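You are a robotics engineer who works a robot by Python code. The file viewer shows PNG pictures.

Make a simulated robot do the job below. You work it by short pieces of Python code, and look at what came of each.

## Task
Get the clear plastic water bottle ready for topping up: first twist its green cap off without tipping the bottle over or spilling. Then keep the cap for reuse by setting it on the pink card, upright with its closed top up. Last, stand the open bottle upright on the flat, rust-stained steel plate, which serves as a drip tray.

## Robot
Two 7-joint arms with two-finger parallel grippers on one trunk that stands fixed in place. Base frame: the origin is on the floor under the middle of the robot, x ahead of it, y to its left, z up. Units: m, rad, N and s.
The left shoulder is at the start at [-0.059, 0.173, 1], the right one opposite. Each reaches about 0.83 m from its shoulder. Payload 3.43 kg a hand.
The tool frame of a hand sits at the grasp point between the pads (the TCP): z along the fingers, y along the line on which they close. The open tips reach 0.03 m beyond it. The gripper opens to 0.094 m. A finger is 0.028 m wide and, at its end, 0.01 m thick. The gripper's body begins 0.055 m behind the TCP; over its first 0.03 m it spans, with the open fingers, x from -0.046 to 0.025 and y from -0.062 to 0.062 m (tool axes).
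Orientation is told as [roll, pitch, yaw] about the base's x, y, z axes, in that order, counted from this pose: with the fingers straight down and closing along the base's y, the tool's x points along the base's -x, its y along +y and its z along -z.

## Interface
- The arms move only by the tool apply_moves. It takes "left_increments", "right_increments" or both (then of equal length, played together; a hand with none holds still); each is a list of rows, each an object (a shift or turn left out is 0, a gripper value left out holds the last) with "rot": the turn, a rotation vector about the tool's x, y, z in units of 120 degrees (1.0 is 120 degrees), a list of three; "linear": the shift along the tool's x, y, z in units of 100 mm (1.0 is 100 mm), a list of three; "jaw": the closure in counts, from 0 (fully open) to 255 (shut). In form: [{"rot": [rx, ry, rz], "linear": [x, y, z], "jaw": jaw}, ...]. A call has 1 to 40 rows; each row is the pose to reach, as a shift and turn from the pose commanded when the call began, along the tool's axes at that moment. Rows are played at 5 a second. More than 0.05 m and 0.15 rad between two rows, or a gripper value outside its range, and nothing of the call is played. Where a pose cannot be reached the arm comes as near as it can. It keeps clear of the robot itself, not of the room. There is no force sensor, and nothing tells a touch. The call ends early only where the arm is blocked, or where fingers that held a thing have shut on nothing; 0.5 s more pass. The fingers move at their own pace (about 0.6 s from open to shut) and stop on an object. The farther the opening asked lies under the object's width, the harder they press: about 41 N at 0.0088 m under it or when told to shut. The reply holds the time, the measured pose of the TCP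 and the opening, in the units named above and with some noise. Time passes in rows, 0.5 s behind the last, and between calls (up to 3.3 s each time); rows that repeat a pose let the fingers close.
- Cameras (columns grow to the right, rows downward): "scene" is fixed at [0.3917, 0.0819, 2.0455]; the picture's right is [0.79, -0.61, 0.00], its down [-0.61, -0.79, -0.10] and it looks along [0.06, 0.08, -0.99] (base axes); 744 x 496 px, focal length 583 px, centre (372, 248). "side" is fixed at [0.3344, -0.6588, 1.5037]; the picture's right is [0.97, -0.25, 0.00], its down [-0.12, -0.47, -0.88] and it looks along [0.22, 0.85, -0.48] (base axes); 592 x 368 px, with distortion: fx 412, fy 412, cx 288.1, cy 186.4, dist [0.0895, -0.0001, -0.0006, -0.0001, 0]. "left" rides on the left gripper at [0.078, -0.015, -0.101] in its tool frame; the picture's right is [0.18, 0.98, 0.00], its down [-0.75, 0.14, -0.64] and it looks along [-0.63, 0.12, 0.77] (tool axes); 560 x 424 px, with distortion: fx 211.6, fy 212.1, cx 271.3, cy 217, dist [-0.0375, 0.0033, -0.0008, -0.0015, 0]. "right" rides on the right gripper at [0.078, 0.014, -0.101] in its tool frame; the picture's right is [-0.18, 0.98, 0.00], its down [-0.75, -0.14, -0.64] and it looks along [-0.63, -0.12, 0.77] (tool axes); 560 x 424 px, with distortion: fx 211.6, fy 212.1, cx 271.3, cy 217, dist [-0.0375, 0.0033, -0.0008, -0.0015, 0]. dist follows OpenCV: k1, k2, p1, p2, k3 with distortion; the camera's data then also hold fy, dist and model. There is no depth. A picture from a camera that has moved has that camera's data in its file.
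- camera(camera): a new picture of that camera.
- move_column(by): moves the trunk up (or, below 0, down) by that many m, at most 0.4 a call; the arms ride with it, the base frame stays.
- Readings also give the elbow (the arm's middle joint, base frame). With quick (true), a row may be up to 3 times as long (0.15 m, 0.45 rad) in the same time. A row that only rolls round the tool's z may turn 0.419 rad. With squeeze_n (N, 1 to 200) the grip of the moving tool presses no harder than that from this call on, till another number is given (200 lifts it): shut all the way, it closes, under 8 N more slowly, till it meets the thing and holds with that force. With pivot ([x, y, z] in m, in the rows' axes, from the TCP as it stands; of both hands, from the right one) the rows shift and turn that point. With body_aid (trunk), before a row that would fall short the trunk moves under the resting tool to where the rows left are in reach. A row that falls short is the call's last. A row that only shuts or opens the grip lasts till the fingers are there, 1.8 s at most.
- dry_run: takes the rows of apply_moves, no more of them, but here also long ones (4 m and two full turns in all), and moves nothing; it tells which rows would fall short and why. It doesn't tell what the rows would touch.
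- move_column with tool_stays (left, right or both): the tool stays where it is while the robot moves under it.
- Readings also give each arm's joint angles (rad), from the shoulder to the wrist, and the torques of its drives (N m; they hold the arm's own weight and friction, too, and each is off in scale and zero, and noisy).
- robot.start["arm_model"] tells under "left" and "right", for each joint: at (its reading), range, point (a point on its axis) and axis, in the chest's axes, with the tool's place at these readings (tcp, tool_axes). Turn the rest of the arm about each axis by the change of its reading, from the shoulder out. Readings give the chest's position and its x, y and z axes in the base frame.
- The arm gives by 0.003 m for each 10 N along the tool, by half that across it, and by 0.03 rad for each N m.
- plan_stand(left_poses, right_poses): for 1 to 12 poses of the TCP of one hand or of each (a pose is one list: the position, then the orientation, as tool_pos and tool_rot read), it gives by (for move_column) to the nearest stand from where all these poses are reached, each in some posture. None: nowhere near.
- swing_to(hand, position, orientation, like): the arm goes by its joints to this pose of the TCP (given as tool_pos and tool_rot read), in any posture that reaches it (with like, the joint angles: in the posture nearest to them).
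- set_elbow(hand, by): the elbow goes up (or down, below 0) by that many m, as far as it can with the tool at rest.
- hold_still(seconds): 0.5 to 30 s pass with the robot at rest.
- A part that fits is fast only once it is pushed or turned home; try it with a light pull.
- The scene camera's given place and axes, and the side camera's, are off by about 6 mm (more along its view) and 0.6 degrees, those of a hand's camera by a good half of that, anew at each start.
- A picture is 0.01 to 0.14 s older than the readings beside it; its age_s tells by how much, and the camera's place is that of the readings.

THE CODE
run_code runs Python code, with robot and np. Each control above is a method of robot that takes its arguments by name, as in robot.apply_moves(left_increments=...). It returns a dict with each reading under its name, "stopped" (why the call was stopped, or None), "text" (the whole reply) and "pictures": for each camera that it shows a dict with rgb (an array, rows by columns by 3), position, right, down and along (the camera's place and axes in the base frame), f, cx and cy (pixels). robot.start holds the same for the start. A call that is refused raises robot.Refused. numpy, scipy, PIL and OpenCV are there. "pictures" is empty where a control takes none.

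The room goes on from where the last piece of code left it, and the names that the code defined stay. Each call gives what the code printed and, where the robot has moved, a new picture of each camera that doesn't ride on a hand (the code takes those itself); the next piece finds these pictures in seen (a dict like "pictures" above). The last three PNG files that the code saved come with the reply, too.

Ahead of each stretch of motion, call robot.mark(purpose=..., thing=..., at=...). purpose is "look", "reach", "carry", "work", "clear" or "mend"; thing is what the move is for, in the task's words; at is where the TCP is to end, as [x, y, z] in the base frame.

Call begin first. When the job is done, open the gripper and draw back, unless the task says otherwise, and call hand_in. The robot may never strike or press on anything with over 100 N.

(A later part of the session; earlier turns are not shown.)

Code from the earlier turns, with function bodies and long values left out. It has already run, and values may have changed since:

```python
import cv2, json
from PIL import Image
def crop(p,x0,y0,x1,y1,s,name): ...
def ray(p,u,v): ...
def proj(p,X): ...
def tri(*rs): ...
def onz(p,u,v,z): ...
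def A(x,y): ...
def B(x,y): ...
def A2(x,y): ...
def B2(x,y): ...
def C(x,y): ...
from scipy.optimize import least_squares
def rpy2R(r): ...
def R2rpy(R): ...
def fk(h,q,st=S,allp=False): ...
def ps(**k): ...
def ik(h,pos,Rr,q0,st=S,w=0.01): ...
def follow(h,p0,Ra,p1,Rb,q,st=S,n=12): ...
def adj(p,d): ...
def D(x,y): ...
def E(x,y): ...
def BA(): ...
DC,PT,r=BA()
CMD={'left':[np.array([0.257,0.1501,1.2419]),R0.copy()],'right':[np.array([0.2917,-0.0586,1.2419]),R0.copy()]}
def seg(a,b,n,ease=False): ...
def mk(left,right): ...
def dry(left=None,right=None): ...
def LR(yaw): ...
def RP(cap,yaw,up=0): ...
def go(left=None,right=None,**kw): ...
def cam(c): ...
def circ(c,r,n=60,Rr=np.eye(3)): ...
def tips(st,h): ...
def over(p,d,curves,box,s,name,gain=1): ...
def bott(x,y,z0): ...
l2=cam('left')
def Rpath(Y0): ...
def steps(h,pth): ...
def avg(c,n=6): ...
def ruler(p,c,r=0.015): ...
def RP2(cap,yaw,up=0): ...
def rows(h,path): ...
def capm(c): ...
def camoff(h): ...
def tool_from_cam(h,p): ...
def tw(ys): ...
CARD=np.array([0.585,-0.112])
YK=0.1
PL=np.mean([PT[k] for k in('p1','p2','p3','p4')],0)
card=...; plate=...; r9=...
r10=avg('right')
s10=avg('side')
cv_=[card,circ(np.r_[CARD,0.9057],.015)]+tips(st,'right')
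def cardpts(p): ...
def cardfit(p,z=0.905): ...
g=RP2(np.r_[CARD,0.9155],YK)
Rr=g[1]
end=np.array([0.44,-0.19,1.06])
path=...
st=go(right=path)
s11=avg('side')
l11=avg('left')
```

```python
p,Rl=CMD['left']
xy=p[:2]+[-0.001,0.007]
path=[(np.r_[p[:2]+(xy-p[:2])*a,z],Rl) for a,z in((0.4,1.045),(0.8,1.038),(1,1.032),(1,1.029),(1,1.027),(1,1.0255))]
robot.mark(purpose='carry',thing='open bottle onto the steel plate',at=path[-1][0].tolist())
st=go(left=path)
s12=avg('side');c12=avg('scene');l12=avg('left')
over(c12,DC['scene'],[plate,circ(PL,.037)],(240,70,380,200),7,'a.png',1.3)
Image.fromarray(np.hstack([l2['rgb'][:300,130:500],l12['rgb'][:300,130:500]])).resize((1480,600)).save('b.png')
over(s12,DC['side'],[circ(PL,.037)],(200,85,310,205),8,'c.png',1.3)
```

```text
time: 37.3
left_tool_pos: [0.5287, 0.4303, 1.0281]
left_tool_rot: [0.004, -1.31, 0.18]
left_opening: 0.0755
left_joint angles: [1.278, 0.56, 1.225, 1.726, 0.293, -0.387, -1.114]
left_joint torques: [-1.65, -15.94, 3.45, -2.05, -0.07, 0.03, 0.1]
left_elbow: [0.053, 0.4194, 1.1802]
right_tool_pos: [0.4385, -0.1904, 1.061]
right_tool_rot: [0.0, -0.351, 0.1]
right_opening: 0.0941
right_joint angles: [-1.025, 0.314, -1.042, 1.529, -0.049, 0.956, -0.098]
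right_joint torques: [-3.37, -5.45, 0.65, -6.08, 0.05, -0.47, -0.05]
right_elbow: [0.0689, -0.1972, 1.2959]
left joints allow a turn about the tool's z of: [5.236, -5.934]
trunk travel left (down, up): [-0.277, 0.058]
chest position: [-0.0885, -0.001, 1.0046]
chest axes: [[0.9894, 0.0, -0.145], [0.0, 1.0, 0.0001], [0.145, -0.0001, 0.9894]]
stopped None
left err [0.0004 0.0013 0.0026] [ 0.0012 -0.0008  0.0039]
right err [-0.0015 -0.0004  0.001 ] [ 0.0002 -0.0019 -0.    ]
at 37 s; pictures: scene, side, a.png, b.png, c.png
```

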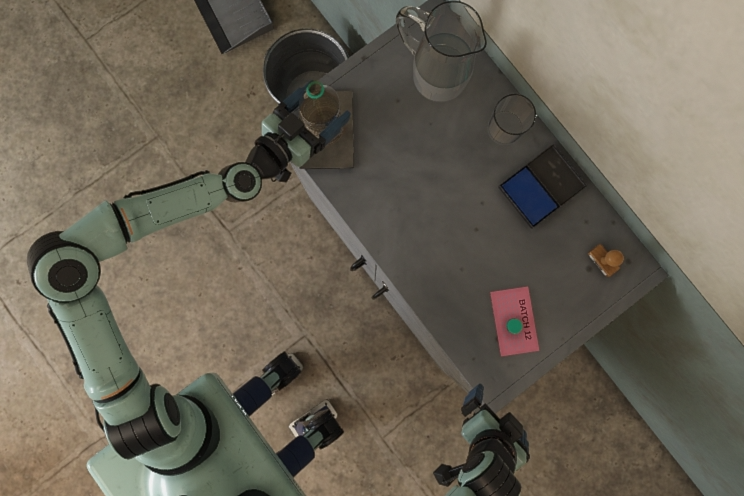

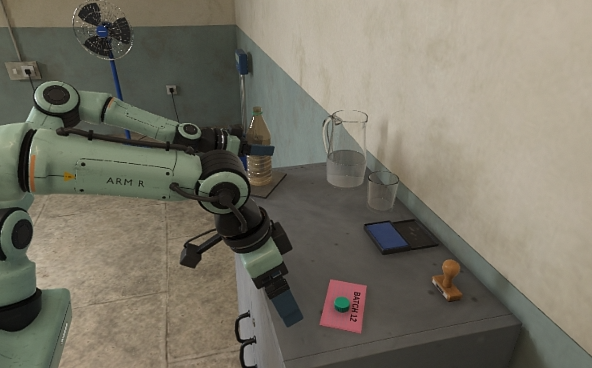

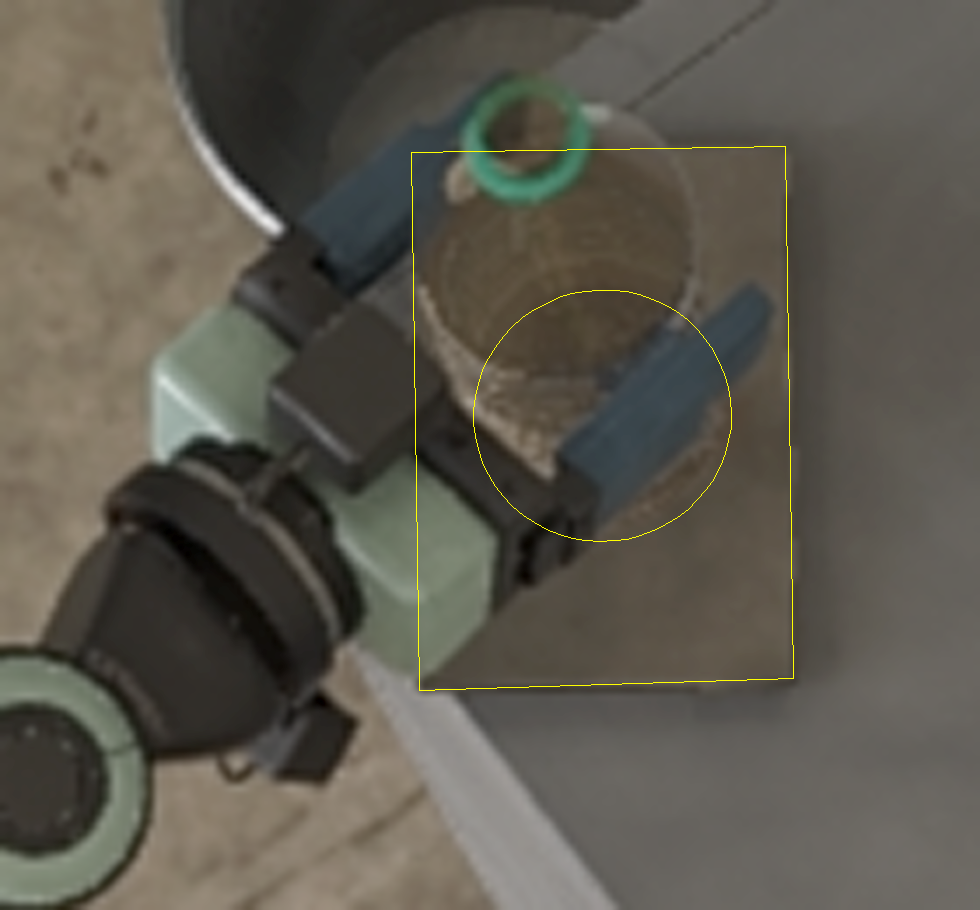

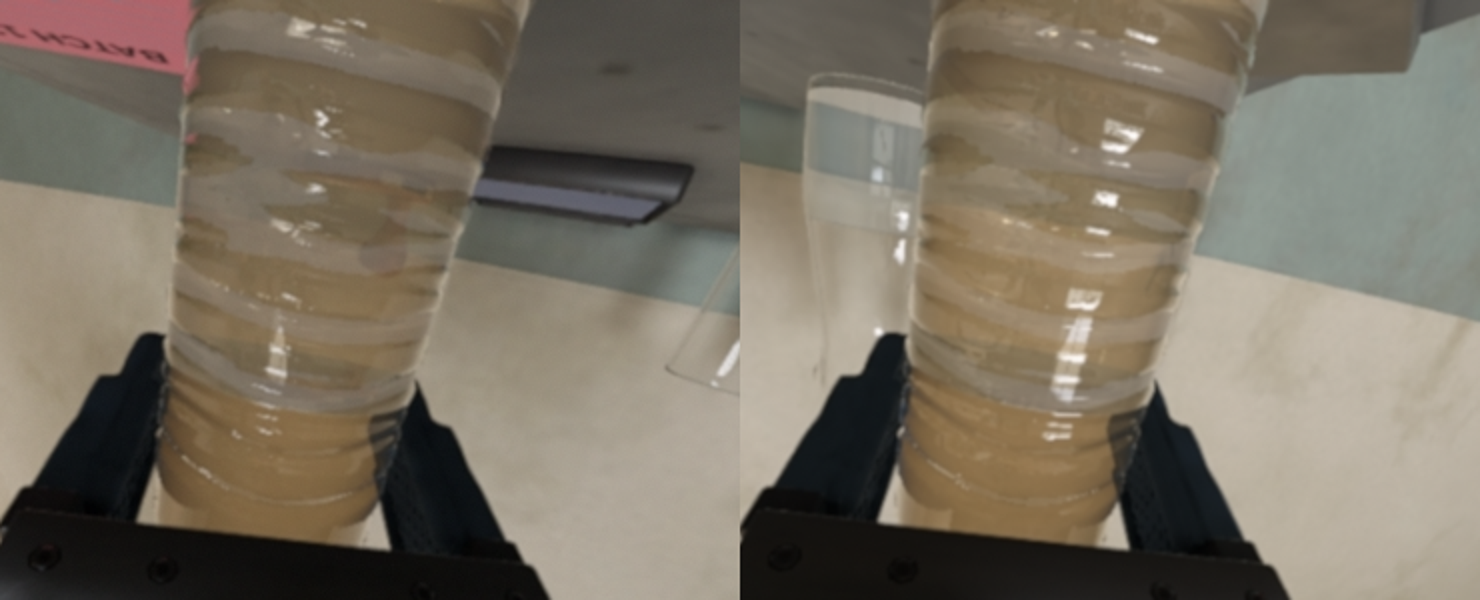

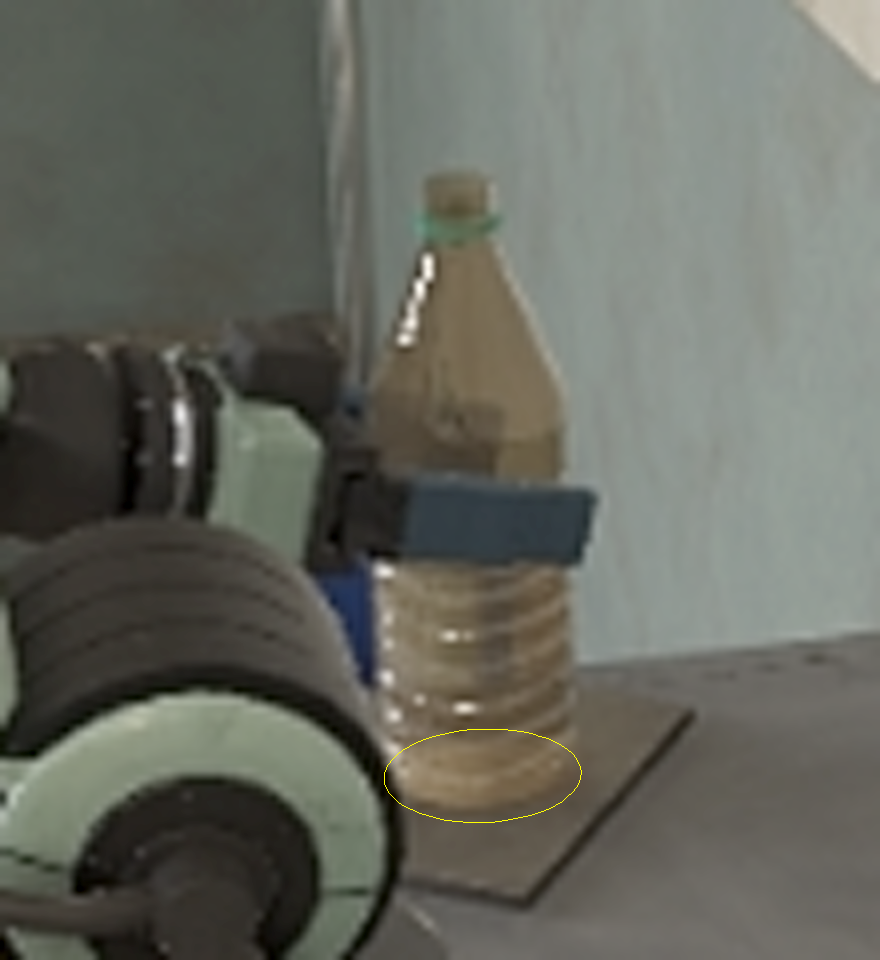

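```python
p,Rl=CMD['left']
p1=p+[0,0.001,0.002]
path=[(p,Rl,0)]+[(p1-Rl[:,2]*d+[0,0,u],Rl,0) for d,u in((0.012,0),(0.035,0),(0.065,0),(0.095,0.004),(0.12,0.012),(0.135,0.02))]
d=dry(left=path);print(d)
if 'every row' in d:
    robot.mark(purpose='clear',thing='open bottle',at=path[-1][0].tolist())
    st=go(left=path)
s13=avg('side');c13=avg('scene');l13=avg('left')
over(c13,DC['scene'],[plate],(240,70,380,200),7,'a.png',1.3)
crop(l13,0,0,560,424,2,'b.png')
over(s13,DC['side'],[],(200,85,480,345),4,'c.png',1.3)
```

```text
every row is in reach
time: 39.6
left_tool_pos: [0.4023, 0.404, 1.0851]
left_tool_rot: [0.007, -1.31, 0.176]
left_opening: 0.0937
left_joint angles: [2.187, 0.463, 2.049, 2.152, 0.346, -0.379, -1.047]
left_joint torques: [-0.9, -4.85, 3.28, -4.11, -0.19, -0.52, 0.0]
left_elbow: [-0.0721, 0.3915, 1.2396]
right_tool_pos: [0.4393, -0.19, 1.0616]
right_tool_rot: [0.0, -0.351, 0.1]
right_opening: 0.0941
right_joint angles: [-1.025, 0.314, -1.042, 1.522, -0.049, 0.963, -0.098]
right_joint torques: [-4.07, -5.49, 0.58, -6.34, -0.02, -0.51, -0.04]
right_elbow: [0.0739, -0.1976, 1.2936]
left joints allow a turn about the tool's z of: [2.094, -5.76]
trunk travel left (down, up): [-0.277, 0.058]
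chest position: [-0.0885, -0.0004, 1.0037]
chest axes: [[0.9893, 0.0, -0.1459], [0.0, 1.0, -0.0001], [0.1459, 0.0001, 0.9893]]
stopped None
left err [ 0.0023 -0.0026  0.0027] [ 0.002  -0.0007  0.0028]
right err [-0.0007  0.      0.0016] [ 0.0002 -0.0019 -0.    ]
at 40 s; pictures: scene, side, a.png, b.png, c.png
```

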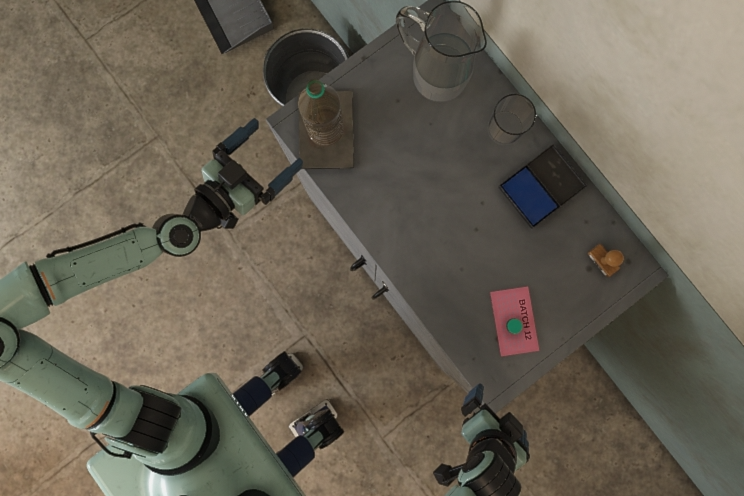

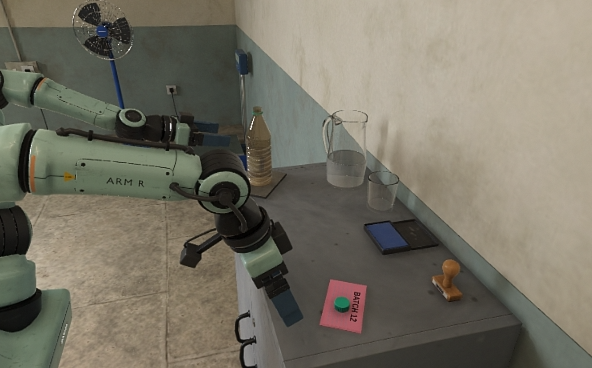

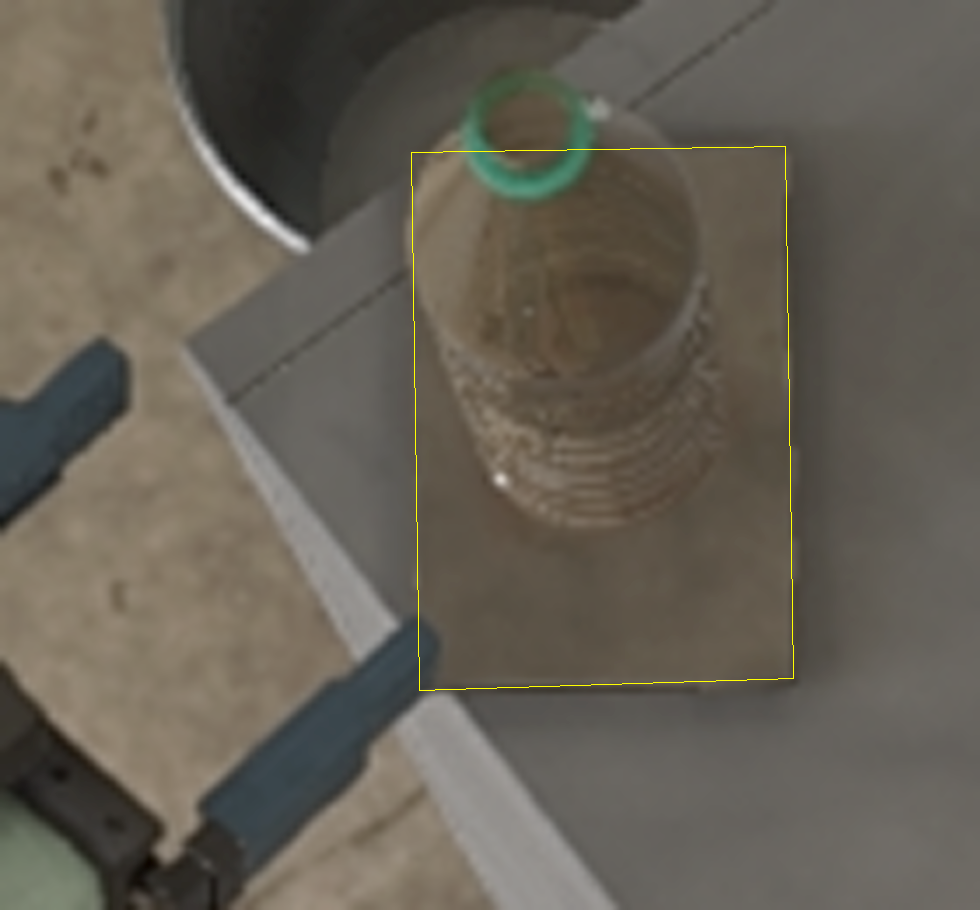

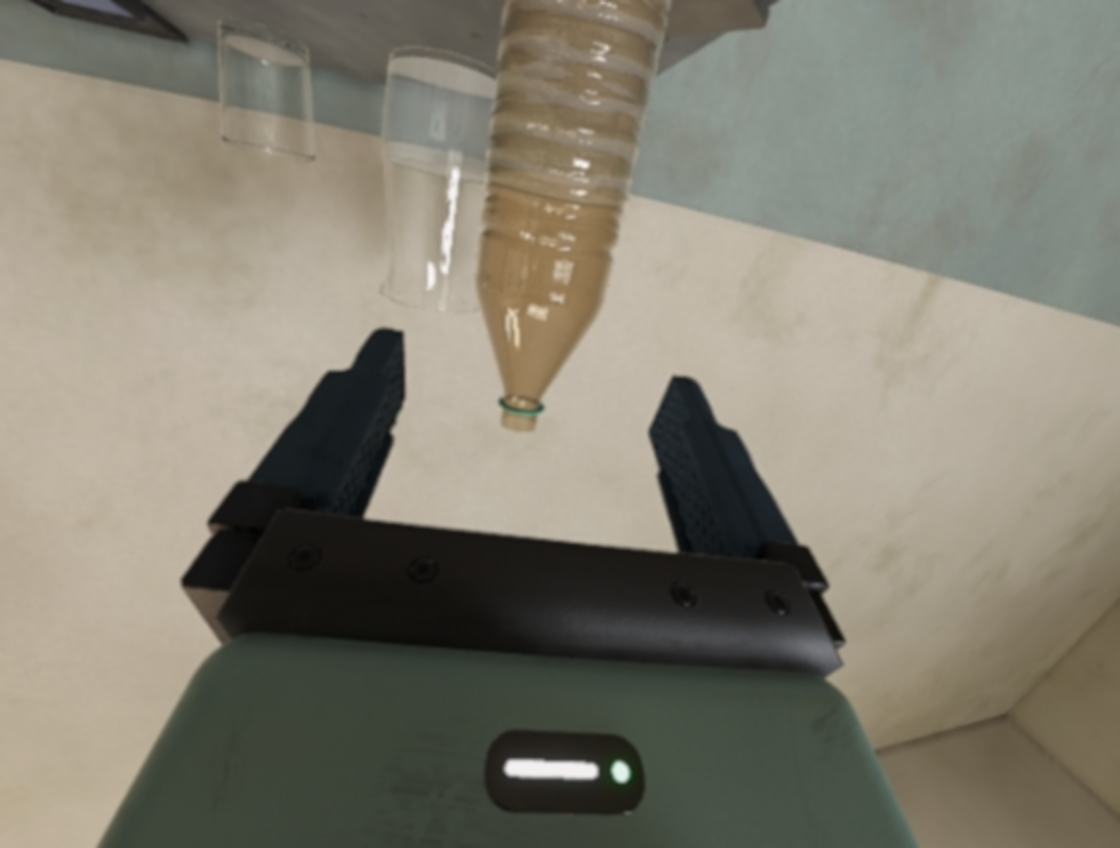

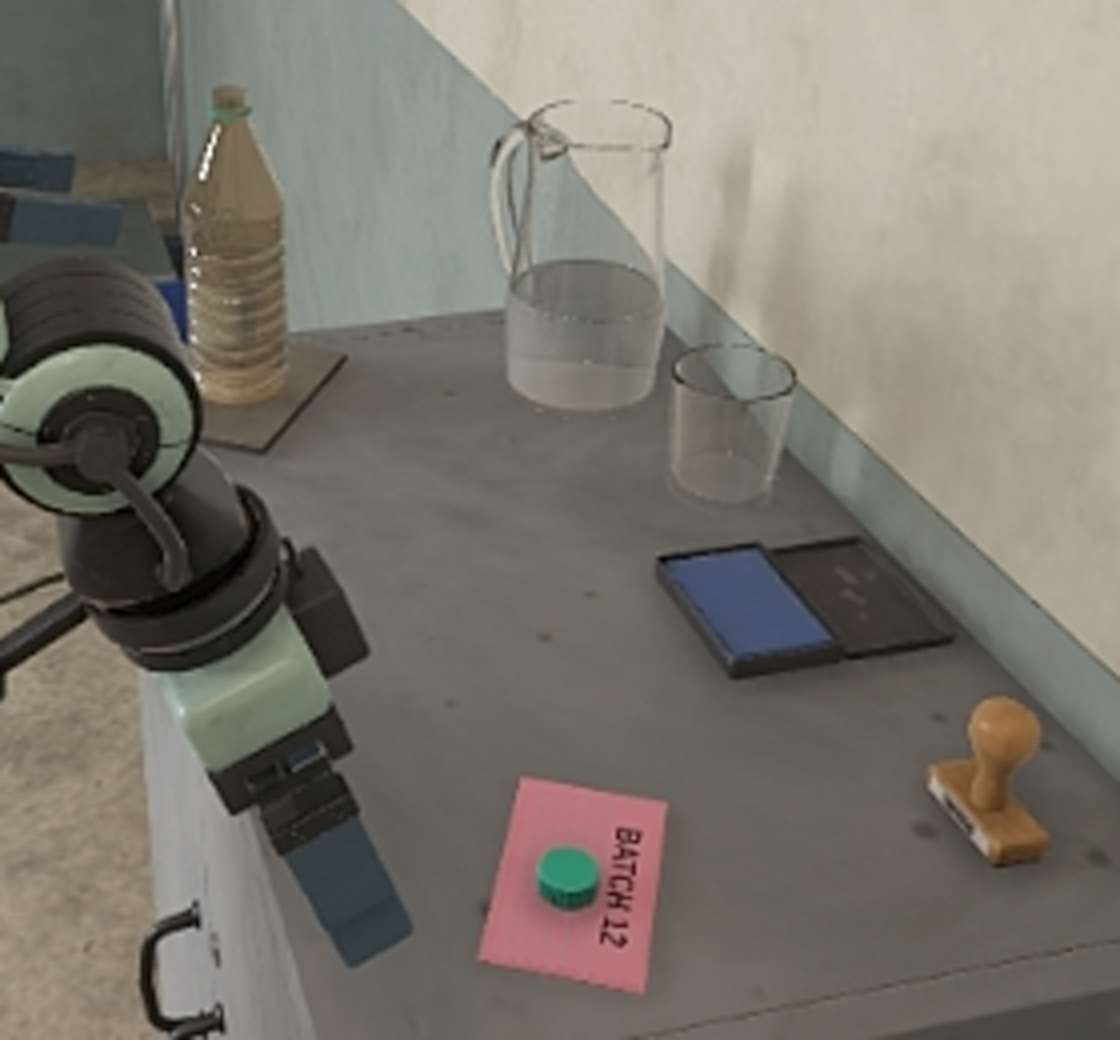

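Request:
hand_in()

```text
Handed in.
```

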